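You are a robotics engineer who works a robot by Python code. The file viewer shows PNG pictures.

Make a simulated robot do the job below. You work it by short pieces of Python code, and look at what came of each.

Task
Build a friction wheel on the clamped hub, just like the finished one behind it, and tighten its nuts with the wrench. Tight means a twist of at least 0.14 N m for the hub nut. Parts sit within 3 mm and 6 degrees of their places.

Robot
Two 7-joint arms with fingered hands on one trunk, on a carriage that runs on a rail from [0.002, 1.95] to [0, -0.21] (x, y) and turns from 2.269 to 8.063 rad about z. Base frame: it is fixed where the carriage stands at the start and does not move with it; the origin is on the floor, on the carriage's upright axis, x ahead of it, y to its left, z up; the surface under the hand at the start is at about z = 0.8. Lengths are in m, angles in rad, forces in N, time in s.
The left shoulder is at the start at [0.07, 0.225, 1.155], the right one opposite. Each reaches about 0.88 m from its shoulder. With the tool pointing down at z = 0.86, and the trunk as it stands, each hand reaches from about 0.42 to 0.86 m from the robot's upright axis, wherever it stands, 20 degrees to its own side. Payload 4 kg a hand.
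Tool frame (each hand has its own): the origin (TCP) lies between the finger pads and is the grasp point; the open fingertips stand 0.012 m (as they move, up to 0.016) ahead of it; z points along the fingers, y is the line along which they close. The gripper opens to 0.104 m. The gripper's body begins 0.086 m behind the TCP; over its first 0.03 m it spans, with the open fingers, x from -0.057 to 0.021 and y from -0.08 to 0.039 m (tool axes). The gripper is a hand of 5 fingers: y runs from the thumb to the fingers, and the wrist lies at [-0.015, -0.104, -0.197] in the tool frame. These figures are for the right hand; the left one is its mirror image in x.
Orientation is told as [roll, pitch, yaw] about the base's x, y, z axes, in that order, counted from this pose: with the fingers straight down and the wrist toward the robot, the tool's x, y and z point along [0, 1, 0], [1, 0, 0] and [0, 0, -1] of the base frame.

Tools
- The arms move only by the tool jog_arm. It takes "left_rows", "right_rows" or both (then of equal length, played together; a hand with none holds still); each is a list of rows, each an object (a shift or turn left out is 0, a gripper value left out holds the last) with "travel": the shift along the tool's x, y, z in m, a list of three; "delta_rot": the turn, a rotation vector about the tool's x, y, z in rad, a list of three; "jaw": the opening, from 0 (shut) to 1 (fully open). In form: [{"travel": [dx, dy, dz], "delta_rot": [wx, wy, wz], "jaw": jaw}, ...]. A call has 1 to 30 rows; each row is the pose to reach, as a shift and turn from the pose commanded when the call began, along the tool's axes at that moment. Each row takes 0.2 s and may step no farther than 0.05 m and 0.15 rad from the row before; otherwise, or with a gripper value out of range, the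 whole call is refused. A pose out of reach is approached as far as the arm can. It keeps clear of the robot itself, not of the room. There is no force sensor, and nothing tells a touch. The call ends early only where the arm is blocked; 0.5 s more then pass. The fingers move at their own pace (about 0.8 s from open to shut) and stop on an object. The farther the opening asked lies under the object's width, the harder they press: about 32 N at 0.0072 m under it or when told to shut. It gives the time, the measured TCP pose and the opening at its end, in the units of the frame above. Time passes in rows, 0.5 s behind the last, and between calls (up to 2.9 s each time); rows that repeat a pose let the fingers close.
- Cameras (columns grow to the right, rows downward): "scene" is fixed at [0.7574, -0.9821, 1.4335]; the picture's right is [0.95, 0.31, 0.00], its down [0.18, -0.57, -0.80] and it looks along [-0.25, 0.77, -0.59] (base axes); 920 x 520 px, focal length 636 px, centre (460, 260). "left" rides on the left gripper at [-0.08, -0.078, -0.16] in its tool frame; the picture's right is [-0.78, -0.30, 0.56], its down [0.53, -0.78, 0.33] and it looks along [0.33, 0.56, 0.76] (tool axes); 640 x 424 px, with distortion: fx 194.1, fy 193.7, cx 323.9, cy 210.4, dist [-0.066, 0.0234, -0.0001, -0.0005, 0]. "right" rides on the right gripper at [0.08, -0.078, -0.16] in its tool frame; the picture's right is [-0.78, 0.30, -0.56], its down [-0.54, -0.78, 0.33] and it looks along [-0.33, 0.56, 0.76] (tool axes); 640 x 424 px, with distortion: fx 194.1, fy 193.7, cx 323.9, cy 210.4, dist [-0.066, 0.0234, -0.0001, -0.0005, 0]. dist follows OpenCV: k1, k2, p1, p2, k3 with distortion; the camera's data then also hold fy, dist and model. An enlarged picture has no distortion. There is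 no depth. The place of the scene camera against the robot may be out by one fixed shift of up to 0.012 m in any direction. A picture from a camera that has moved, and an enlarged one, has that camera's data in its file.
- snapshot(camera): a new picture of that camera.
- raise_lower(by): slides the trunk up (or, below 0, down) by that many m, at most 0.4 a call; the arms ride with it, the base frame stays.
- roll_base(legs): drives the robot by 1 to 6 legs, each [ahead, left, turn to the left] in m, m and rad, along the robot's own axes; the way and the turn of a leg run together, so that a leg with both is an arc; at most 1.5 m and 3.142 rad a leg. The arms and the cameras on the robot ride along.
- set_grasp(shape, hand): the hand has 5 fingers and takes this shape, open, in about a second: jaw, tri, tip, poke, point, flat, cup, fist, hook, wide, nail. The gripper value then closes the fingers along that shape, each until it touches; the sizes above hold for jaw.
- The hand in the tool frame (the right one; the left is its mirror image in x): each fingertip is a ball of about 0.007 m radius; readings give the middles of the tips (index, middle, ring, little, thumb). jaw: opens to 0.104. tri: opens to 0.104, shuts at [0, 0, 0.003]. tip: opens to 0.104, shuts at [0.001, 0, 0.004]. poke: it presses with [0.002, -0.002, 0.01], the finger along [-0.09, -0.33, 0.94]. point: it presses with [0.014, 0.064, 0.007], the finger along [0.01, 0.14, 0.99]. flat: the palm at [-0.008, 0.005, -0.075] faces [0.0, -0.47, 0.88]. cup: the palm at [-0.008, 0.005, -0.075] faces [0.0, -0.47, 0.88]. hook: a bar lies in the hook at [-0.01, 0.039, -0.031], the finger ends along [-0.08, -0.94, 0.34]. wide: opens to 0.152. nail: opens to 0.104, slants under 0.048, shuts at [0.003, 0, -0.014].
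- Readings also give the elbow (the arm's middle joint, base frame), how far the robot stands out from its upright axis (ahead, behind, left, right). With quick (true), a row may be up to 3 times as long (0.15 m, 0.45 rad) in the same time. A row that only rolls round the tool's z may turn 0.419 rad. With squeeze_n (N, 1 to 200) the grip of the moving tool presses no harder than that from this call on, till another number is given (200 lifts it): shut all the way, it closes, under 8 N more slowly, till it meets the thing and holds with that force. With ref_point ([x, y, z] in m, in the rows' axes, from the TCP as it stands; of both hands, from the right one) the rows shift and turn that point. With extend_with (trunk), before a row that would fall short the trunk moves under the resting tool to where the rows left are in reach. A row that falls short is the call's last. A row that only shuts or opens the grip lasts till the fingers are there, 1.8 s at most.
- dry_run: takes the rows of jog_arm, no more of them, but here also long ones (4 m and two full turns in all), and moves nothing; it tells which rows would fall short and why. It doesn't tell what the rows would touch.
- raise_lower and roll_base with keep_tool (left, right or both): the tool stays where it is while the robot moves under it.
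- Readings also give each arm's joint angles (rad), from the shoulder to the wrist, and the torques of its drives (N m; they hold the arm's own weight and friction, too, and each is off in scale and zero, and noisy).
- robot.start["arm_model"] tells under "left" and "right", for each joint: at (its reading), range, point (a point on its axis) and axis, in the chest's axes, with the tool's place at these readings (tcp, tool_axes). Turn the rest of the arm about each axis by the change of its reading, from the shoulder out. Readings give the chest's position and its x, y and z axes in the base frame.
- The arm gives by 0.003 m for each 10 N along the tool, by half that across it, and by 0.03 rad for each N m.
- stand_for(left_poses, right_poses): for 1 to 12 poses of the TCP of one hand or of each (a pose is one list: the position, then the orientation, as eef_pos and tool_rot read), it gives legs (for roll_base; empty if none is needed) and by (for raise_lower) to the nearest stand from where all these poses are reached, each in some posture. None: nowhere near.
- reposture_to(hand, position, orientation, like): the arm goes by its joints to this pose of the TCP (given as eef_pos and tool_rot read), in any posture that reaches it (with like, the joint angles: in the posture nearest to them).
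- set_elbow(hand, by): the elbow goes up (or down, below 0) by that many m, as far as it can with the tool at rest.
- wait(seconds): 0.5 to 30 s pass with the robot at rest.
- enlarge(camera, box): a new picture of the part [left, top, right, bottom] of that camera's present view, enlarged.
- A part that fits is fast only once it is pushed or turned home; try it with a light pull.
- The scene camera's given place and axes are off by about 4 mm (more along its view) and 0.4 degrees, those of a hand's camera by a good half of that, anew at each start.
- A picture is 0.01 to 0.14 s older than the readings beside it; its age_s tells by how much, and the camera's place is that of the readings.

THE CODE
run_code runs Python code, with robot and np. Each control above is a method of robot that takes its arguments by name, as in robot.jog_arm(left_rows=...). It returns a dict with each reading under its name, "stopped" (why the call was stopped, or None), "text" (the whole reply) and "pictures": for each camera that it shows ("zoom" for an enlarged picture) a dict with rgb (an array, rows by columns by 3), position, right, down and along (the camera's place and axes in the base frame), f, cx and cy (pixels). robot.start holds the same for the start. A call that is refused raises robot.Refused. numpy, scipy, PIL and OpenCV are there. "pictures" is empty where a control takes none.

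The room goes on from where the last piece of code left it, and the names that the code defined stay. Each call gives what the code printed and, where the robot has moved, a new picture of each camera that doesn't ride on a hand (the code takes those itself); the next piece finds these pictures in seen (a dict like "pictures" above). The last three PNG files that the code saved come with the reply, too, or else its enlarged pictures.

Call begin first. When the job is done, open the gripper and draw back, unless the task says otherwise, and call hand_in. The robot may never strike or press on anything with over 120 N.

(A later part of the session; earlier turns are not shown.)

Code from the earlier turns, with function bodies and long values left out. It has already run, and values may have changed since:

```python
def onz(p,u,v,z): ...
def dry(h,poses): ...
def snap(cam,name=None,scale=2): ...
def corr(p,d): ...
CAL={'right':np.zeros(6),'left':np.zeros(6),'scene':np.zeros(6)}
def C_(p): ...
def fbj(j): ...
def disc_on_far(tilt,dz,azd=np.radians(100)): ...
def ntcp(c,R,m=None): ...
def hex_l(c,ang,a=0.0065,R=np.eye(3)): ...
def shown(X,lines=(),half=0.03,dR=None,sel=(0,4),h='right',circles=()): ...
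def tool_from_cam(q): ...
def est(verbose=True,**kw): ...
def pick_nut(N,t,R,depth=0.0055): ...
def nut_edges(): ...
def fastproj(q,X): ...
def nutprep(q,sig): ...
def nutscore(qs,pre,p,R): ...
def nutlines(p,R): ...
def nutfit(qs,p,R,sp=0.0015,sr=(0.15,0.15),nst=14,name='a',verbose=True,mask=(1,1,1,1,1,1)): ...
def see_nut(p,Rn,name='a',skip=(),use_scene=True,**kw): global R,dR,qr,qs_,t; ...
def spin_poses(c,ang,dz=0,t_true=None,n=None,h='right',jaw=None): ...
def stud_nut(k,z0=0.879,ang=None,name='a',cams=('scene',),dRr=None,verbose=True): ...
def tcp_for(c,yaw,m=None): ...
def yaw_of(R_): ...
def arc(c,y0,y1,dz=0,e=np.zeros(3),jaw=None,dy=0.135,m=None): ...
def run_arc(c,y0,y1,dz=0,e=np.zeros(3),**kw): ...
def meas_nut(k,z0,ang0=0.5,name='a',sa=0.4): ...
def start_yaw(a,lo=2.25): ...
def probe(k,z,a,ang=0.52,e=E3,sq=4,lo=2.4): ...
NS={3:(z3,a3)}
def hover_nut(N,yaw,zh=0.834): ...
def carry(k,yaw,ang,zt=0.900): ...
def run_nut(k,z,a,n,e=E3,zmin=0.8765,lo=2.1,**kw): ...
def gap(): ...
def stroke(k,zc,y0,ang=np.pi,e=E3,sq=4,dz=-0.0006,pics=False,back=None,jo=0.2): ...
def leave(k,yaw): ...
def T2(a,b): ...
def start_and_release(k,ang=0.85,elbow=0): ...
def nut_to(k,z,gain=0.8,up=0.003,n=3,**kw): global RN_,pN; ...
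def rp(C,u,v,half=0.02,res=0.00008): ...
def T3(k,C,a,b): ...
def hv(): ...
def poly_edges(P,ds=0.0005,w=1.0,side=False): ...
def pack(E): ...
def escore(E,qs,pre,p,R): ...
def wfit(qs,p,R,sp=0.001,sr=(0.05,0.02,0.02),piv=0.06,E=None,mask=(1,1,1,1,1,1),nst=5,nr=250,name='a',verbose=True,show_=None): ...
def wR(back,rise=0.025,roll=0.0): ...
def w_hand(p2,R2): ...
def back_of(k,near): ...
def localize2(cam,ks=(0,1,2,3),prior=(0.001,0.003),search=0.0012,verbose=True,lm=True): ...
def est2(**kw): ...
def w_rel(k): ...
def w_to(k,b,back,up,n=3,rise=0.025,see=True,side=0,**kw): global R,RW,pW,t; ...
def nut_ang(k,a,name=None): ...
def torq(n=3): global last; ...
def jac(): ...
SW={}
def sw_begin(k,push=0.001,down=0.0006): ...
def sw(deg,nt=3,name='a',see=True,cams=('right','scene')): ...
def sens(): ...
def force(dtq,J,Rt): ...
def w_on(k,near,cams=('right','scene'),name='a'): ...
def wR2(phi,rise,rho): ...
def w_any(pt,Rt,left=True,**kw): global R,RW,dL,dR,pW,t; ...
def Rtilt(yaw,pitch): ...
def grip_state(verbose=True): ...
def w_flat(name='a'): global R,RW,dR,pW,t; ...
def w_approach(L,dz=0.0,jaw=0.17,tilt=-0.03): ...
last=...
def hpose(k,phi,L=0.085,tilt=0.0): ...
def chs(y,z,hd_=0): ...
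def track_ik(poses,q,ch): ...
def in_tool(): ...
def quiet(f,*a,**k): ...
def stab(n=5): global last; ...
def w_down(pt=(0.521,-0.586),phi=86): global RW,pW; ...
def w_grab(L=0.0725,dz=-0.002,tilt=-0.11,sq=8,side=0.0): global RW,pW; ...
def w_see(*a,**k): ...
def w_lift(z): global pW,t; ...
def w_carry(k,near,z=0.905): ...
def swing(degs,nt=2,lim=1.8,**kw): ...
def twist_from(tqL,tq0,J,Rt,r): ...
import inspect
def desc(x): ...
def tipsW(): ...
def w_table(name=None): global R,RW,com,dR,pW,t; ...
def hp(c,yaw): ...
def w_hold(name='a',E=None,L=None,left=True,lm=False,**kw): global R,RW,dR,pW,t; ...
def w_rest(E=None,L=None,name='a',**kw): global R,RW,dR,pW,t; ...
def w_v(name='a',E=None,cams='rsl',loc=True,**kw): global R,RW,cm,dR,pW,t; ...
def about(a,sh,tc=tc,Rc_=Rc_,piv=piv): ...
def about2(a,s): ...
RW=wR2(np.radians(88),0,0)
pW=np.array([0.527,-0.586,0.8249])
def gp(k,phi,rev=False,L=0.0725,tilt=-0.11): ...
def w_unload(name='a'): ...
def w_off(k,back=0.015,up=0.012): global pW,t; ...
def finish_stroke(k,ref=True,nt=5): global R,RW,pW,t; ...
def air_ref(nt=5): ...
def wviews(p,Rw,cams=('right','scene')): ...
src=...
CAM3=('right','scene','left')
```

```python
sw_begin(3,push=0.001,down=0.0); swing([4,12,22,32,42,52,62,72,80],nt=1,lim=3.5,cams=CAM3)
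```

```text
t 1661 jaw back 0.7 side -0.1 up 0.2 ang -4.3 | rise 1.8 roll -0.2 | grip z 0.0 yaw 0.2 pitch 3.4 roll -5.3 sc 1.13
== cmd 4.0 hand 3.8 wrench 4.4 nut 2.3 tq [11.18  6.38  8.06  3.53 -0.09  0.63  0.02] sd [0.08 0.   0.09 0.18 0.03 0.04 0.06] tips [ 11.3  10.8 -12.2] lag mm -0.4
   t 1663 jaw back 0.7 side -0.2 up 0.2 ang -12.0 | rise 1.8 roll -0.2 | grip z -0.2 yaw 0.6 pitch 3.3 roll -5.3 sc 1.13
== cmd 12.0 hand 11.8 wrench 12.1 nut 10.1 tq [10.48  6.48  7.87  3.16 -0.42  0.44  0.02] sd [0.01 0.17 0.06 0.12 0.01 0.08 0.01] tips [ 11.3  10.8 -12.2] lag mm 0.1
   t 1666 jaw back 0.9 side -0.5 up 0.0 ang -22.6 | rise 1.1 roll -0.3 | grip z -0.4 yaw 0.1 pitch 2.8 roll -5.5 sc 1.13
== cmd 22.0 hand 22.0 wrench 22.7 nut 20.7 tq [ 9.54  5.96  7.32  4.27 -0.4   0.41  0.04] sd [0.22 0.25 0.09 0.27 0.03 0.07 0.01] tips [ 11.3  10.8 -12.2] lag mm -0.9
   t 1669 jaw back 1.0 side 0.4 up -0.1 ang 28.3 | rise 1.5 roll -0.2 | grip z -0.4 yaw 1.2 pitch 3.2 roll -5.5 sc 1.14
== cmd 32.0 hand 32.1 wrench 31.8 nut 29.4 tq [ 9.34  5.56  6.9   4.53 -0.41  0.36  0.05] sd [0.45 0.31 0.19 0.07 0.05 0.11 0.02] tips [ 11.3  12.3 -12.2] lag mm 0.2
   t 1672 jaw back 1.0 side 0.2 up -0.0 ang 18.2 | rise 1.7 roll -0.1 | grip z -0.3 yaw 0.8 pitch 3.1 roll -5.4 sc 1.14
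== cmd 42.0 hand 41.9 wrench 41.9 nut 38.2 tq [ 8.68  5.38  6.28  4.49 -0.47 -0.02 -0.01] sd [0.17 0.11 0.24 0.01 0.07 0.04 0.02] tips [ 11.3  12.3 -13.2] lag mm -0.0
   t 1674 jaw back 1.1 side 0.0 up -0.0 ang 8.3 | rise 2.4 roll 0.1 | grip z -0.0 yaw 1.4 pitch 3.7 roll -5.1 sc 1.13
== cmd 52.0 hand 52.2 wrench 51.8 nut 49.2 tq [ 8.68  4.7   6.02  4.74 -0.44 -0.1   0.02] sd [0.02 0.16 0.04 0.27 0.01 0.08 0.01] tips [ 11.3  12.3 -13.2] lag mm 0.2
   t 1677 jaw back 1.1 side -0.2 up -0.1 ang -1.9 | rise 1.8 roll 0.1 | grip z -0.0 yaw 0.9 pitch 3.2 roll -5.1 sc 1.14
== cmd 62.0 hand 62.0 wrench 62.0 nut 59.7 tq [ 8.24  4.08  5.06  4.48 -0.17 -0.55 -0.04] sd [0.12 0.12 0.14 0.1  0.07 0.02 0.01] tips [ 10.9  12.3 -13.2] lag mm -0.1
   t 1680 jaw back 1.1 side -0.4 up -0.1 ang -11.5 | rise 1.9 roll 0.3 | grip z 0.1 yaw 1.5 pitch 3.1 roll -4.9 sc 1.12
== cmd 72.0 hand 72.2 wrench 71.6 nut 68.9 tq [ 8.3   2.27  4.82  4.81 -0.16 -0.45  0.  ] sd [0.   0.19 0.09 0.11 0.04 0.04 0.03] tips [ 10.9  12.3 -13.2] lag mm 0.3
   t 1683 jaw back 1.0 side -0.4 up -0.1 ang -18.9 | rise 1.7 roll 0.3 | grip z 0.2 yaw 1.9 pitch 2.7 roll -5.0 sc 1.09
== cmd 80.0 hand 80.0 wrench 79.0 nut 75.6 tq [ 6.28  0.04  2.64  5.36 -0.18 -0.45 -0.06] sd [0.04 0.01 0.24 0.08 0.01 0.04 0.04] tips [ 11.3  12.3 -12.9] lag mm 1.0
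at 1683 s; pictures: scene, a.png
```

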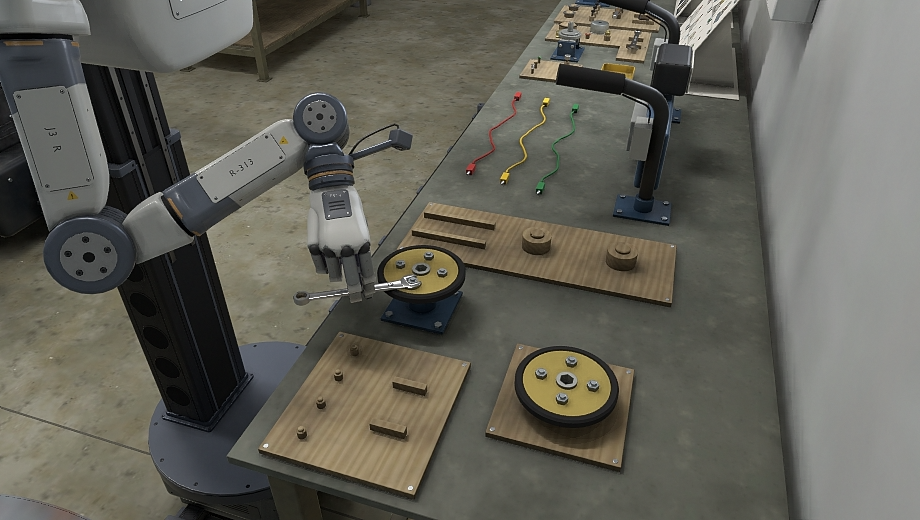

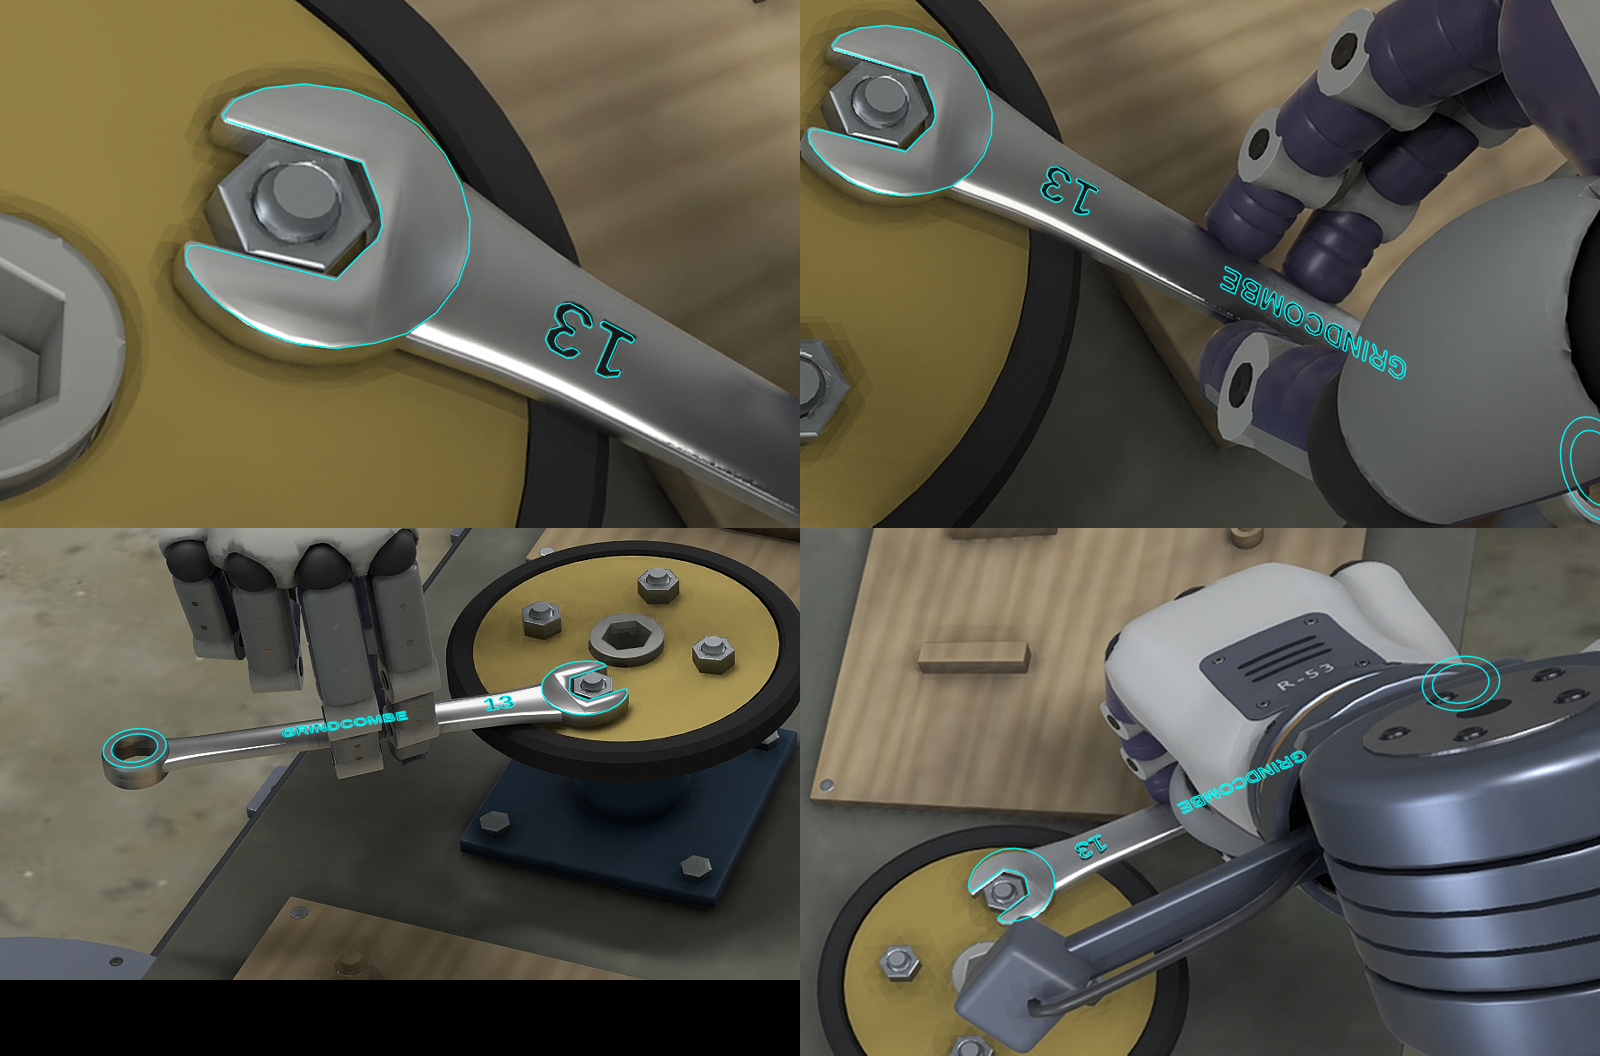

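```python
finish_stroke(3,nt=4)
z,a=meas_nut(3,0.875,NS[3][1],name='b',sa=0.1);print(np.degrees(NS[3][1]),np.degrees(a),z)
edge=[onz(C_(snap('scene')),u,v,0.798) for u,v in ((230,459),(330,311),(400,217))];print(edge)
```

```text
loaded [ 6.5   0.58  2.45  5.6  -0.15 -0.35 -0.04]
   jaw ahead of nut 3.3, wrench lag 1.0
   t 1687 jaw back 1.0 side -0.5 up -0.0 ang -16.0 | rise 1.6 roll 1.9 | grip z 0.7 yaw 0.6 pitch 3.0 roll -3.2 sc 1.12
== cmd 75.7 hand 75.8 wrench 76.1 nut 75.2 tq [ 7.28  0.75  2.45  6.06 -0.55  0.36  0.04] sd [0.43 0.06 0.14 0.07 0.04 0.04 0.01] tips [ 11.3  12.3 -14. ] lag mm -0.3
   jaw ahead of nut 0.7, wrench lag -0.3
   t 1688 jaw back 4.5 side -0.2 up 0.3 ang -0.7 | rise 2.1 roll 1.9 | grip z 0.6 yaw 0.7 pitch 3.6 roll -3.1 sc 1.15
   t 1690 jaw back 16.7 side -1.5 up 12.7 ang 0.2 | rise 1.2 roll 1.4 | grip z 0.0 yaw 1.5 pitch 2.8 roll -3.8 sc 1.15
nut now 21.7, total 76
free   [ 7.02 -0.3   1.89  5.84 -0.59  0.28  0.03]
   t 1695 jaw back 2.3 side 1.2 up 13.5 ang -5.8 | rise 3.8 roll 0.9 | grip z 0.7 yaw 0.0 pitch 5.0 roll -4.0 sc 1.14
force tool [-2.34 -0.99  0.78] twist 0.083 +- 0.013 N m resid [ 0.81  0.67  0.93  0.14  0.16 -0.1   0.03]
nut [ 0.4882 -0.3433  0.875 ] n [0. 0. 1.] tilt 0.0 ang 21.5 score 0.20
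21.693288038666733 21.54006928481587 0.8750164174593325
Traceback (most recent call last):
  File "code225", line 3, in <module>
    edge=[onz(C_(snap('scene')),u,v,0.798) for u,v in ((230,459),(330,311),(400,217))];print(edge)
              ~~^^^^^^^^^^^^^^^
  File "code20", line 2, in C_
    def C_(p): return corr(p,CAL[p['cam']])
                                 ~^^^^^^^
KeyError: 'cam'
at 1695 s; pictures: scene, a.png, b.png
```

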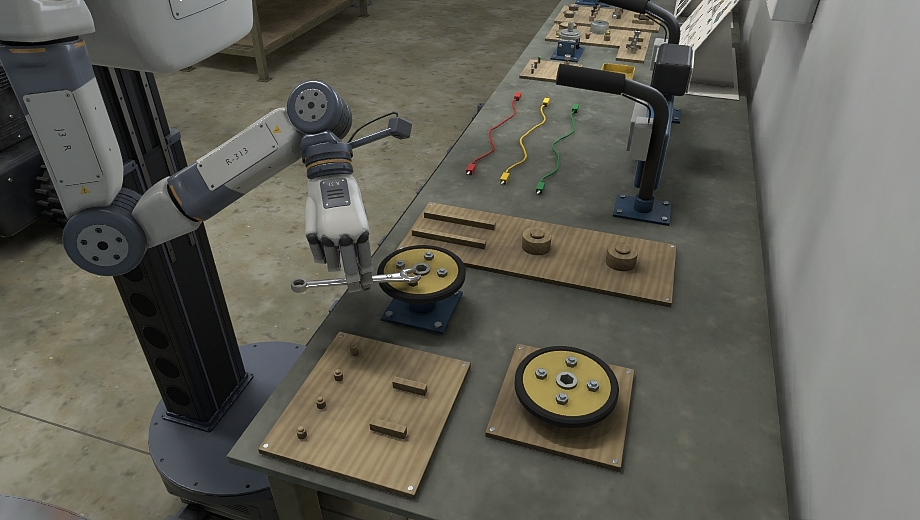

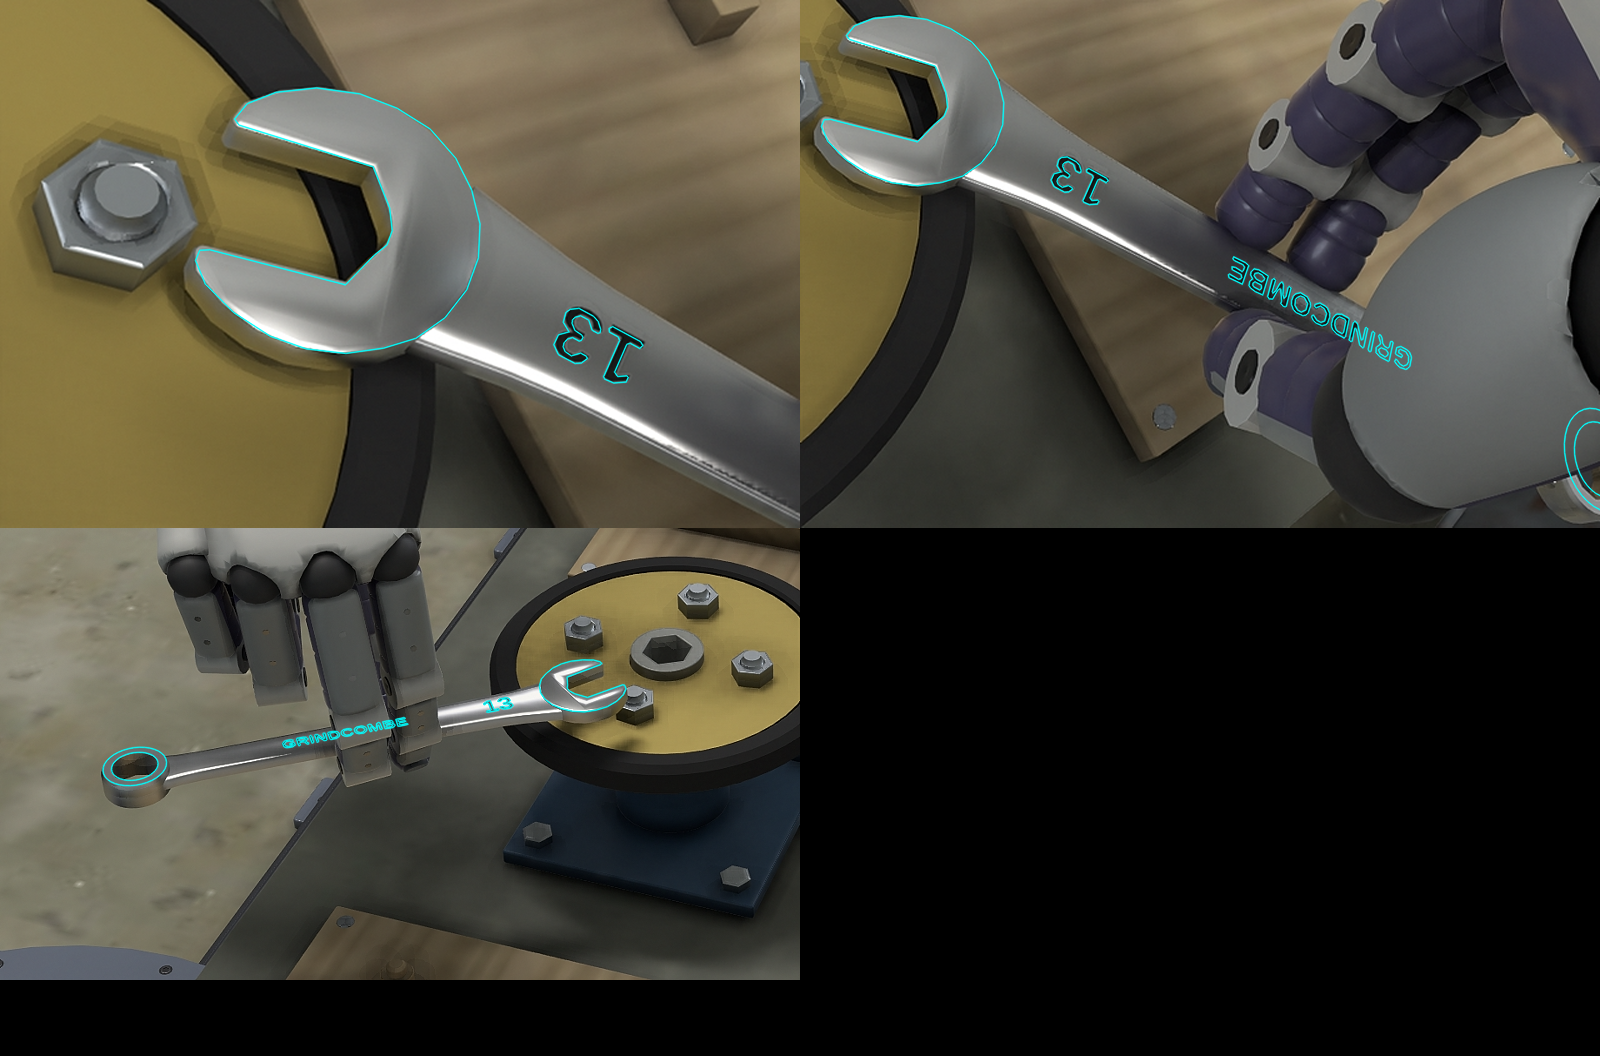

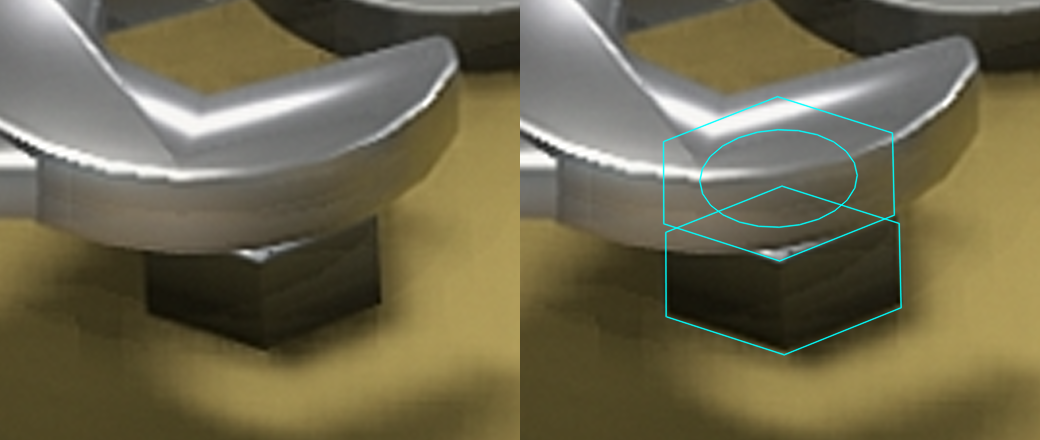

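```python
edge=[onz(corr(snap('scene'),CAL['scene']),u,v,0.798) for u,v in ((230,459),(330,311),(400,217))];print(np.round(edge,3))
w_lift(0.895)
b0=np.arctan2(RW[1,0],RW[0,0]);b=back_of(3,np.radians(-8))
for x in np.linspace(b0,b,5)[1:]: quiet(w_to,3,x,0.017,0.895-0.8752,n=6,see=False)
print(last['right_joint angles'],last['right_elbow'])
dL=quiet(localize2,'left',prior=(0.002,0.005),search=0.002)
print(w_on(3,-8,cams=CAM3))
```

```text
[[ 0.369 -0.632  0.798]
 [ 0.359 -0.361  0.798]
 [ 0.361 -0.088  0.798]]
[0.637, 0.632, -0.646, 1.419, 1.396, -1.189, -0.831] [0.2517, -0.6052, 1.0707]
insert at -8.3
right t 1703.3 p [ 0.572  -0.3696  0.8937] rpy [ 0.066 -0.077  1.17 ] open 0.009 err mm [-1.   1.2 -0.6] er [-0.001  0.002 -0.002] q [0.632, 0.627, -0.646, 1.412, 1.393, -1.182, -0.834] 
   t 1703 jaw back 15.2 side 0.0 up 15.5 ang 1.0 | rise 1.2 roll 0.5 | grip z 0.5 yaw 1.2 pitch 5.1 roll -3.9 sc 1.12
right t 1704.5 p [ 0.5704 -0.3709  0.8801] rpy [ 0.063 -0.069  1.157] open 0.01 err mm [-1.1  1.  -0.2] er [0.001 0.002 0.003] q [0.611, 0.623, -0.651, 1.401, 1.375, -1.154, -0.843] 
   t 1704 jaw back 14.0 side 0.1 up 1.4 ang 0.1 | rise 1.3 roll -1.1 | grip z 0.5 yaw 0.9 pitch 4.8 roll -5.1 sc 1.12
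right t 1706.2 p [ 0.5576 -0.3696  0.8799] rpy [ 0.065 -0.089  1.157] open 0.0112 err mm [-0.6  0.6  0.4] er [0.004 0.005 0.004] q [0.567, 0.648, -0.637, 1.459, 1.386, -1.134, -0.829] 
   t 1706 jaw back 1.8 side -0.1 up 2.1 ang -0.5 | rise 0.2 roll 0.9 | grip z 0.5 yaw 0.4 pitch 3.9 roll -4.2 sc 1.16
False
at 1706 s; pictures: scene, a.png
```

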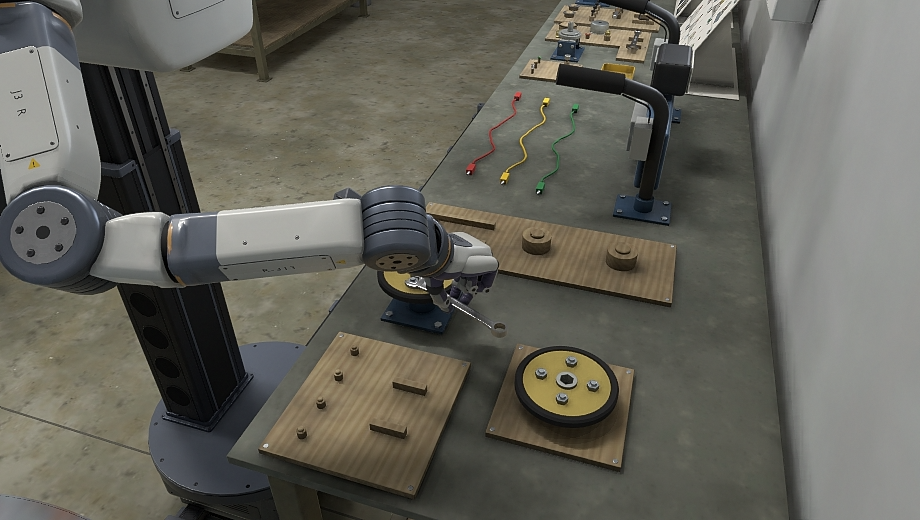

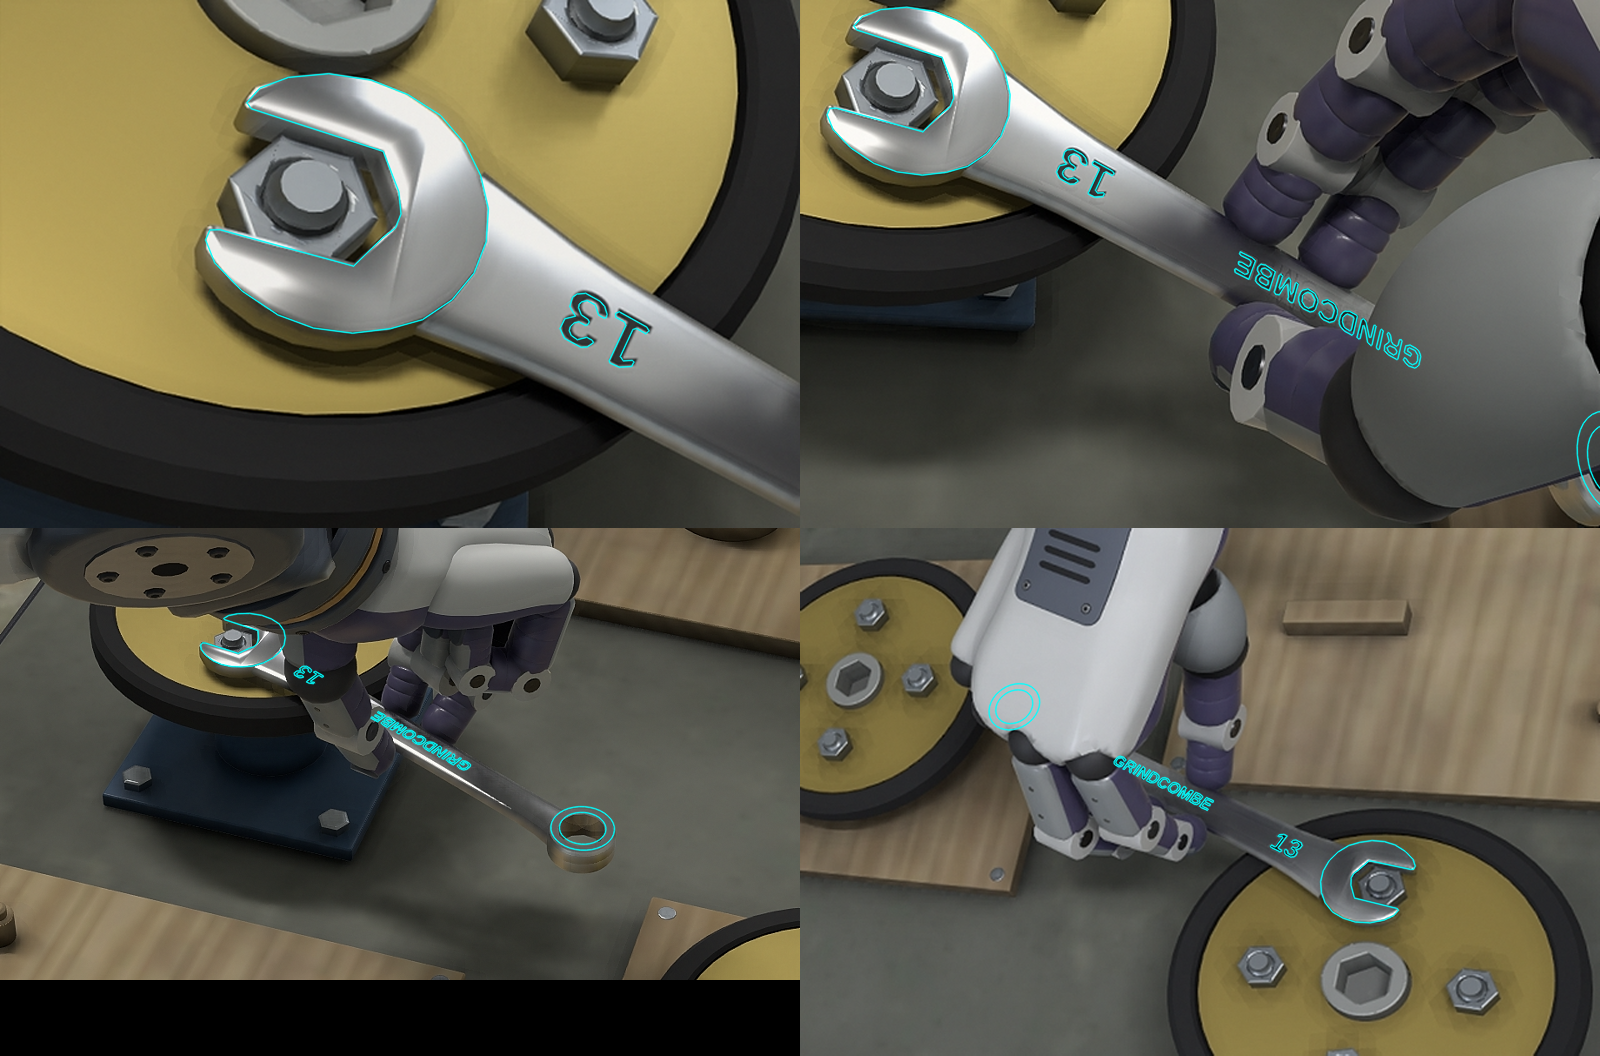

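```python
d,da=w_to(3,b,0.0006,0.0003,n=3,cams=CAM3,free=False)
if d[0]<0.002 and abs(d[1])<0.001 and abs(d[2])<0.0012:
    sw_begin(3,push=0.0004,down=0.0); swing([4,12,20,28,36,44,52],nt=1,lim=3.2,cams=CAM3)
```

```text
right t 1707.3 p [ 0.5564 -0.3701  0.8797] rpy [ 0.044 -0.076  1.167] open 0.0112 err mm [-0.7 -0.8  0.4] er [0.006 0.006 0.004] q [0.569, 0.651, -0.646, 1.475, 1.363, -1.131, -0.822] 
   t 1707 jaw back 0.9 side -0.1 up 1.6 ang 0.2 | rise -0.1 roll 0.0 | grip z 0.3 yaw 0.4 pitch 2.5 roll -4.2 sc 1.17
at 1707 s; pictures: scene, a.png
```

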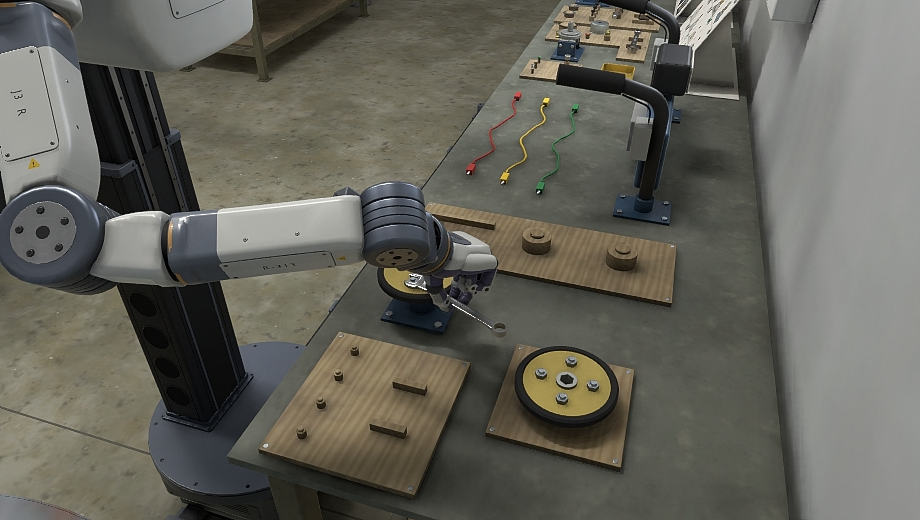

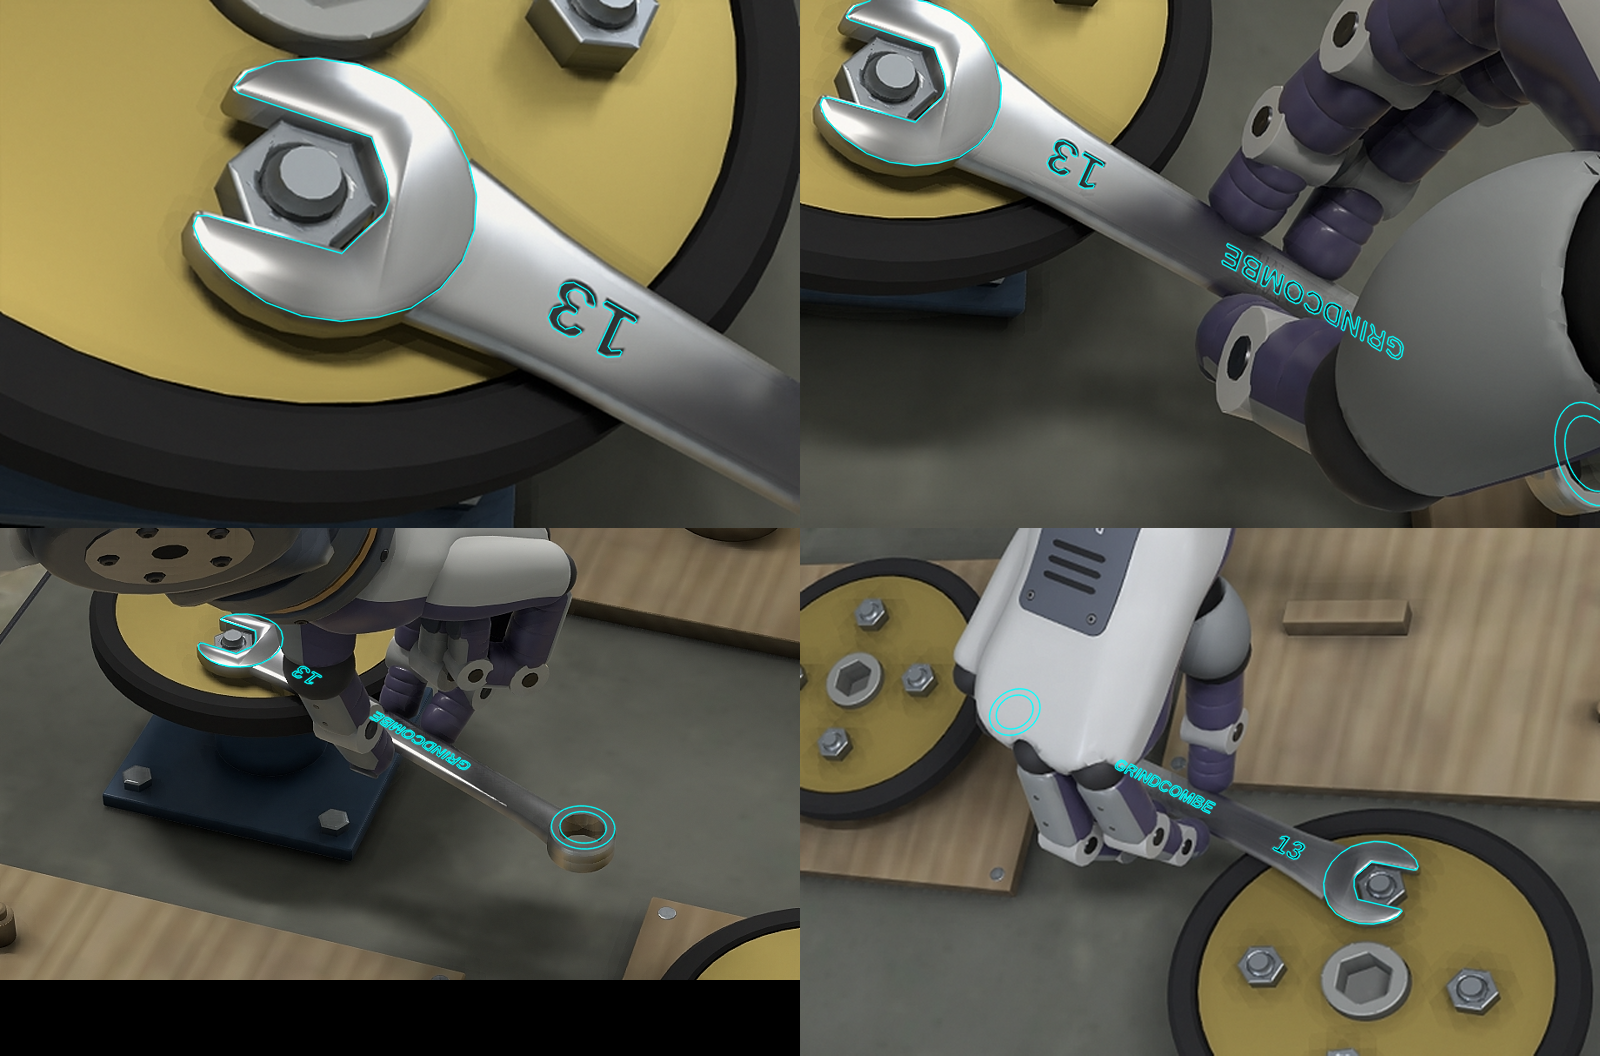

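```python
sw_begin(3,push=0.0004,down=0.0)
for dg in [4,12,20,28,36,44,52]:
    sw(dg,nt=1,cams=CAM3);r_=SW['log'][-1]
    if dg-r_['wrench']>3.2 or pW[2]>0.8752+0.0024: print('stop');break
```

```text
t 1709 jaw back 0.8 side 0.1 up 1.4 ang -3.4 | rise 0.1 roll 0.3 | grip z 0.4 yaw 0.8 pitch 2.5 roll -3.7 sc 1.18
== cmd 4.0 hand 3.9 wrench 3.6 nut 1.5 tq [12.75  6.48  7.16  4.28  0.69  0.22  0.  ] sd [0.13 0.23 0.03 0.07 0.08 0.07 0.01] tips [ 10.5  10.9 -13.3] lag mm 0.6
   t 1711 jaw back 0.7 side -0.1 up 1.7 ang -11.1 | rise 0.1 roll 0.1 | grip z 0.4 yaw 1.3 pitch 2.6 roll -4.1 sc 1.12
== cmd 12.0 hand 12.0 wrench 11.2 nut 8.8 tq [11.42  7.32  6.92  3.98  0.66 -0.12  0.02] sd [0.2  0.03 0.12 0.11 0.08 0.   0.02] tips [ 10.5  12.4 -13.4] lag mm 0.7
   t 1714 jaw back 0.7 side -0.3 up 2.0 ang -18.9 | rise 0.1 roll -0.9 | grip z 0.5 yaw 1.5 pitch 2.4 roll -4.9 sc 1.09
== cmd 20.0 hand 20.1 wrench 19.1 nut 18.2 tq [10.85  6.69  6.52  4.35  0.59  0.14  0.06] sd [0.52 0.27 0.15 0.19 0.06 0.06 0.02] tips [ 10.5  12.4 -12.7] lag mm 1.0
   t 1717 jaw back 0.6 side -0.4 up 1.9 ang -26.8 | rise 0.3 roll -0.6 | grip z 0.3 yaw 1.5 pitch 2.7 roll -5.1 sc 1.14
== cmd 28.0 hand 28.0 wrench 27.0 nut 23.7 tq [9.78 7.79 6.52 4.49 0.39 0.13 0.04] sd [0.19 0.13 0.12 0.16 0.04 0.06 0.04] tips [ 12.2  12.4 -12.2] lag mm 0.5
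   t 1719 jaw back 0.6 side 0.2 up 1.6 ang 24.8 | rise 0.7 roll -0.3 | grip z 0.3 yaw 1.0 pitch 3.0 roll -4.7 sc 1.15
== cmd 36.0 hand 35.8 wrench 35.3 nut 33.5 tq [9.5  7.81 6.63 5.01 0.31 0.09 0.01] sd [0.12 0.12 0.09 0.25 0.05 0.1  0.02] tips [ 12.2  12.3 -12.1] lag mm 0.3
   t 1722 jaw back 0.7 side 0.1 up 1.7 ang 17.5 | rise 0.1 roll -0.4 | grip z 0.3 yaw 1.9 pitch 2.5 roll -4.7 sc 1.13
== cmd 44.0 hand 44.1 wrench 42.7 nut 40.6 tq [ 7.96  7.15  6.18  4.99  0.24 -0.02  0.04] sd [0.31 0.1  0.13 0.38 0.06 0.03 0.01] tips [ 12.2  11.6 -12.1] lag mm 1.0
   t 1724 jaw back 0.7 side 0.1 up 1.6 ang 9.8 | rise 0.1 roll -0.4 | grip z 0.6 yaw 2.1 pitch 2.4 roll -4.8 sc 1.11
== cmd 52.0 hand 52.0 wrench 50.4 nut 47.9 tq [ 7.31  6.78  5.9   5.04  0.06 -0.16 -0.05] sd [0.24 0.1  0.02 0.18 0.02 0.04 0.01] tips [ 12.2  11.6 -12.1] lag mm 1.2
at 1724 s; pictures: scene, a.png
```

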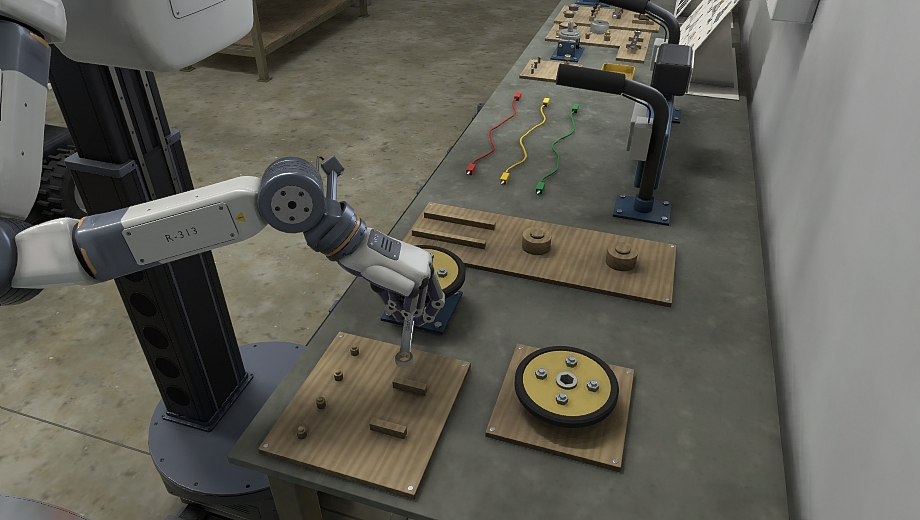

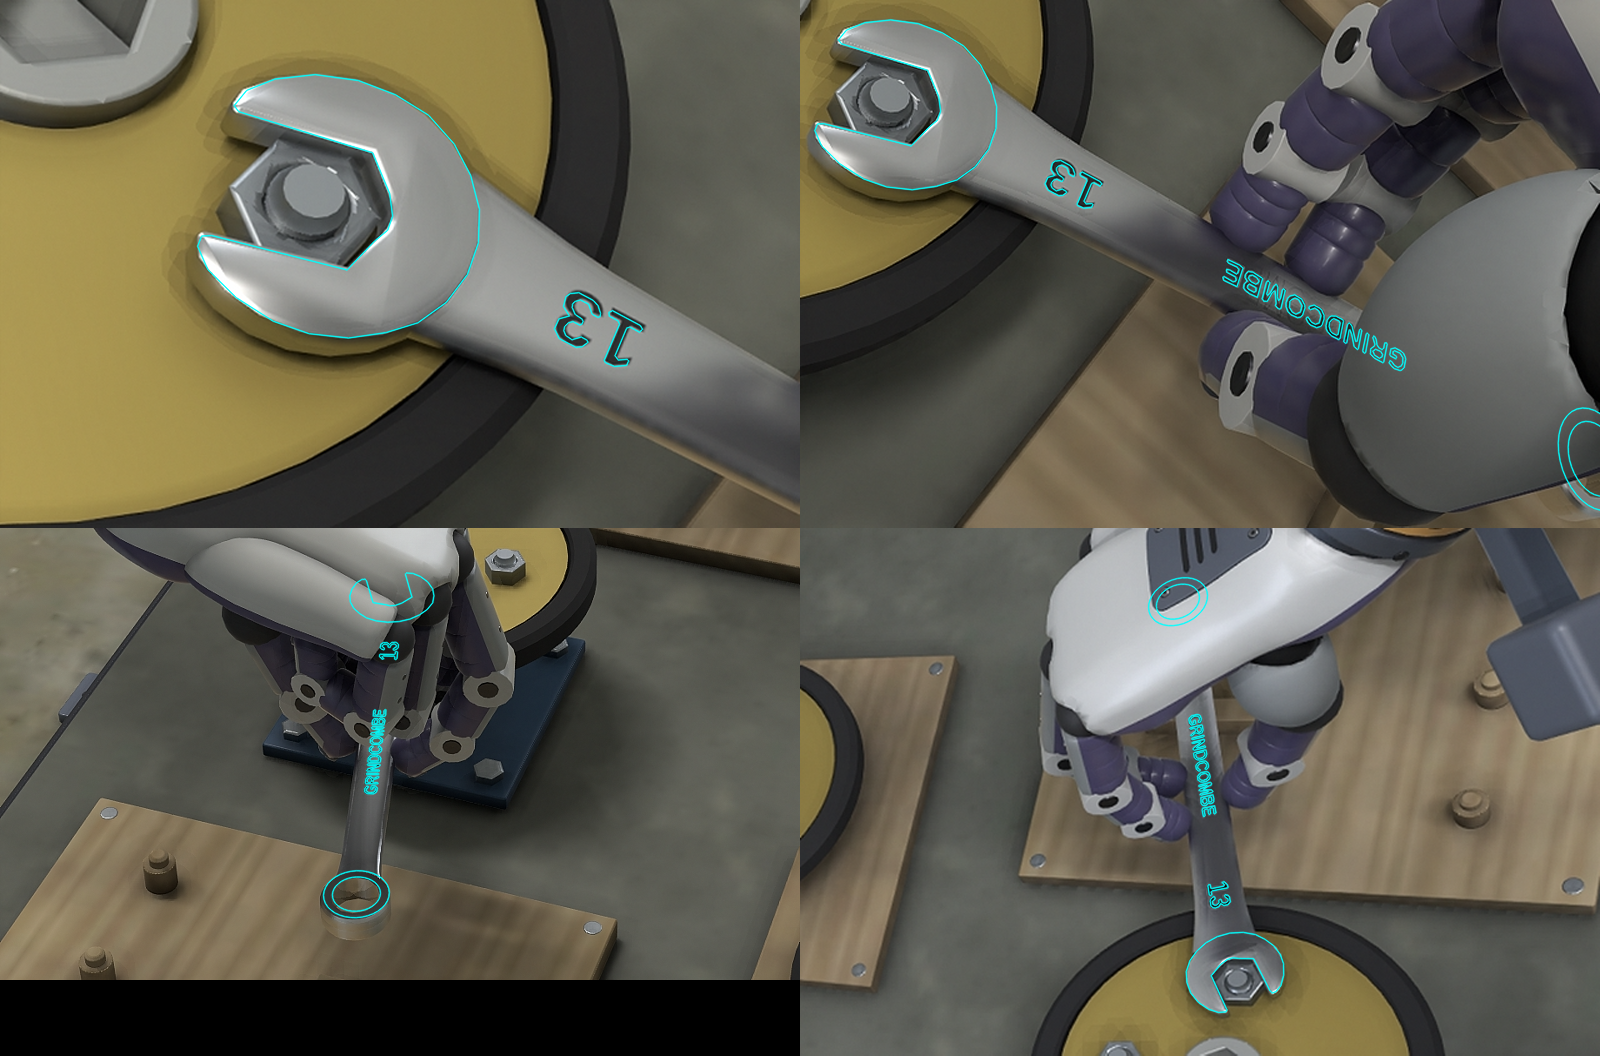

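```python
for dg in [59,66,73,80]:
    sw(dg,nt=1,cams=CAM3);r_=SW['log'][-1]
    if dg-r_['wrench']>2.5 or pW[2]>0.8752+0.0024: print('stop');break
```

```text
t 1726 jaw back 0.8 side 0.2 up 1.5 ang 3.4 | rise 0.3 roll -0.6 | grip z 0.7 yaw 2.9 pitch 2.5 roll -5.0 sc 1.08
== cmd 59.0 hand 59.2 wrench 56.7 nut 53.8 tq [ 6.59  6.21  5.16  5.57  0.12 -0.2   0.01] sd [0.27 0.14 0.3  0.15 0.06 0.03 0.04] tips [ 12.2  11.6 -12.1] lag mm 1.9
   t 1729 jaw back 0.7 side -0.1 up 1.8 ang -3.4 | rise 0.3 roll -0.8 | grip z 0.5 yaw 3.1 pitch 2.5 roll -5.0 sc 1.10
== cmd 66.0 hand 66.2 wrench 63.6 nut 60.7 tq [ 5.76  5.68  4.68  5.65  0.11 -0.27 -0.04] sd [0.15 0.23 0.09 0.15 0.02 0.02 0.02] tips [ 12.2  11.6 -12.1] lag mm 1.9
   t 1731 jaw back 0.7 side -0.2 up 1.8 ang -10.2 | rise -0.1 roll -0.9 | grip z 0.4 yaw 2.9 pitch 2.1 roll -5.3 sc 1.09
== cmd 73.0 hand 72.8 wrench 70.4 nut 66.8 tq [ 5.46  5.04  3.89  5.58  0.13 -0.36 -0.08] sd [0.11 0.05 0.   0.09 0.04 0.05 0.02] tips [ 12.2  12.8 -12.1] lag mm 2.0
stop
at 1731 s; pictures: scene, a.png
```

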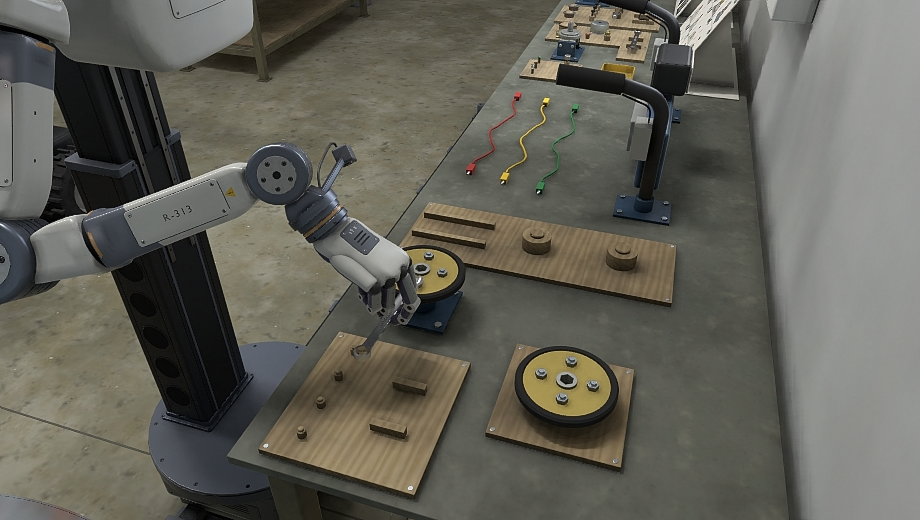

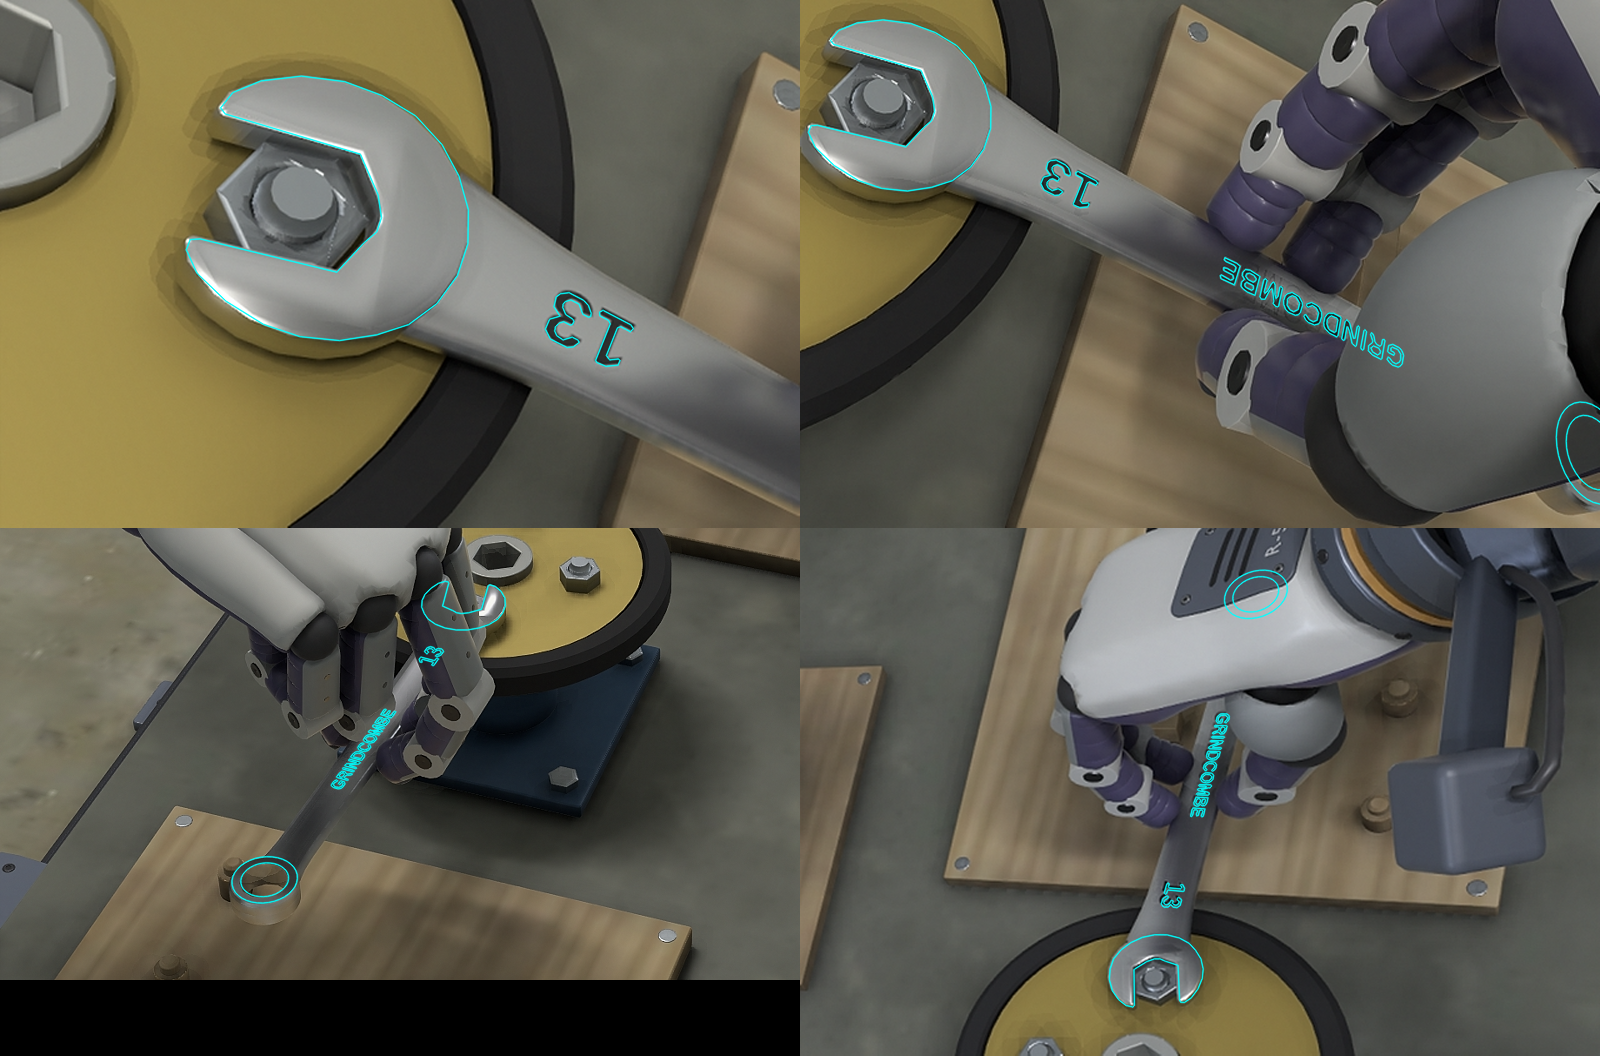

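```python
finish_stroke(3,nt=5)
```

```text
loaded [ 5.3   5.27  4.05  5.58  0.16 -0.29 -0.06]
   jaw ahead of nut 3.4, wrench lag 2.6
   t 1736 jaw back 0.6 side -0.4 up 1.9 ang -7.5 | rise -0.1 roll 0.2 | grip z 0.8 yaw 0.1 pitch 2.1 roll -4.1 sc 1.09
== cmd 67.0 hand 67.3 wrench 67.7 nut 65.5 tq [ 7.85  5.4   5.24  5.86 -0.12  0.82  0.04] sd [0.06 0.03 0.03 0.06 0.05 0.02 0.03] tips [ 11.1  10.4 -12.5] lag mm -0.5
   jaw ahead of nut 2.0, wrench lag -0.7
   t 1737 jaw back 1.0 side -0.3 up -0.4 ang -5.0 | rise 1.6 roll 0.3 | grip z 0.4 yaw 0.4 pitch 3.8 roll -4.0 sc 1.09
== cmd 65.0 hand 64.9 wrench 65.1 nut 65.2 tq [ 7.76  5.52  5.82  5.72 -0.22  0.8   0.06] sd [0.36 0.39 0.09 0.18 0.01 0.02 0.02] tips [ 11.1  10.4 -12.5] lag mm 0.2
   jaw ahead of nut -0.2, wrench lag -0.2
   t 1738 jaw back 3.8 side -0.2 up -0.3 ang 0.2 | rise 2.2 roll 0.3 | grip z 0.3 yaw 0.4 pitch 4.4 roll -4.0 sc 1.08
   t 1740 jaw back 15.3 side -1.1 up 11.6 ang 1.0 | rise 1.7 roll -1.2 | grip z 0.7 yaw 1.2 pitch 3.9 roll -5.5 sc 1.19
nut now 16.5, total 142
free   [ 7.68  5.11  5.09  5.86 -0.3   0.68  0.03]
   t 1746 jaw back 1.2 side 1.7 up 13.9 ang -9.1 | rise 2.5 roll -0.2 | grip z 1.0 yaw -0.9 pitch 4.9 roll -4.2 sc 1.12
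force tool [-1.23 -5.42 -0.19] twist 0.402 +- 0.021 N m resid [-0.   -0.11  0.01  0.   -0.01 -0.03  0.02]
at 1746 s; pictures: scene, a.png
```

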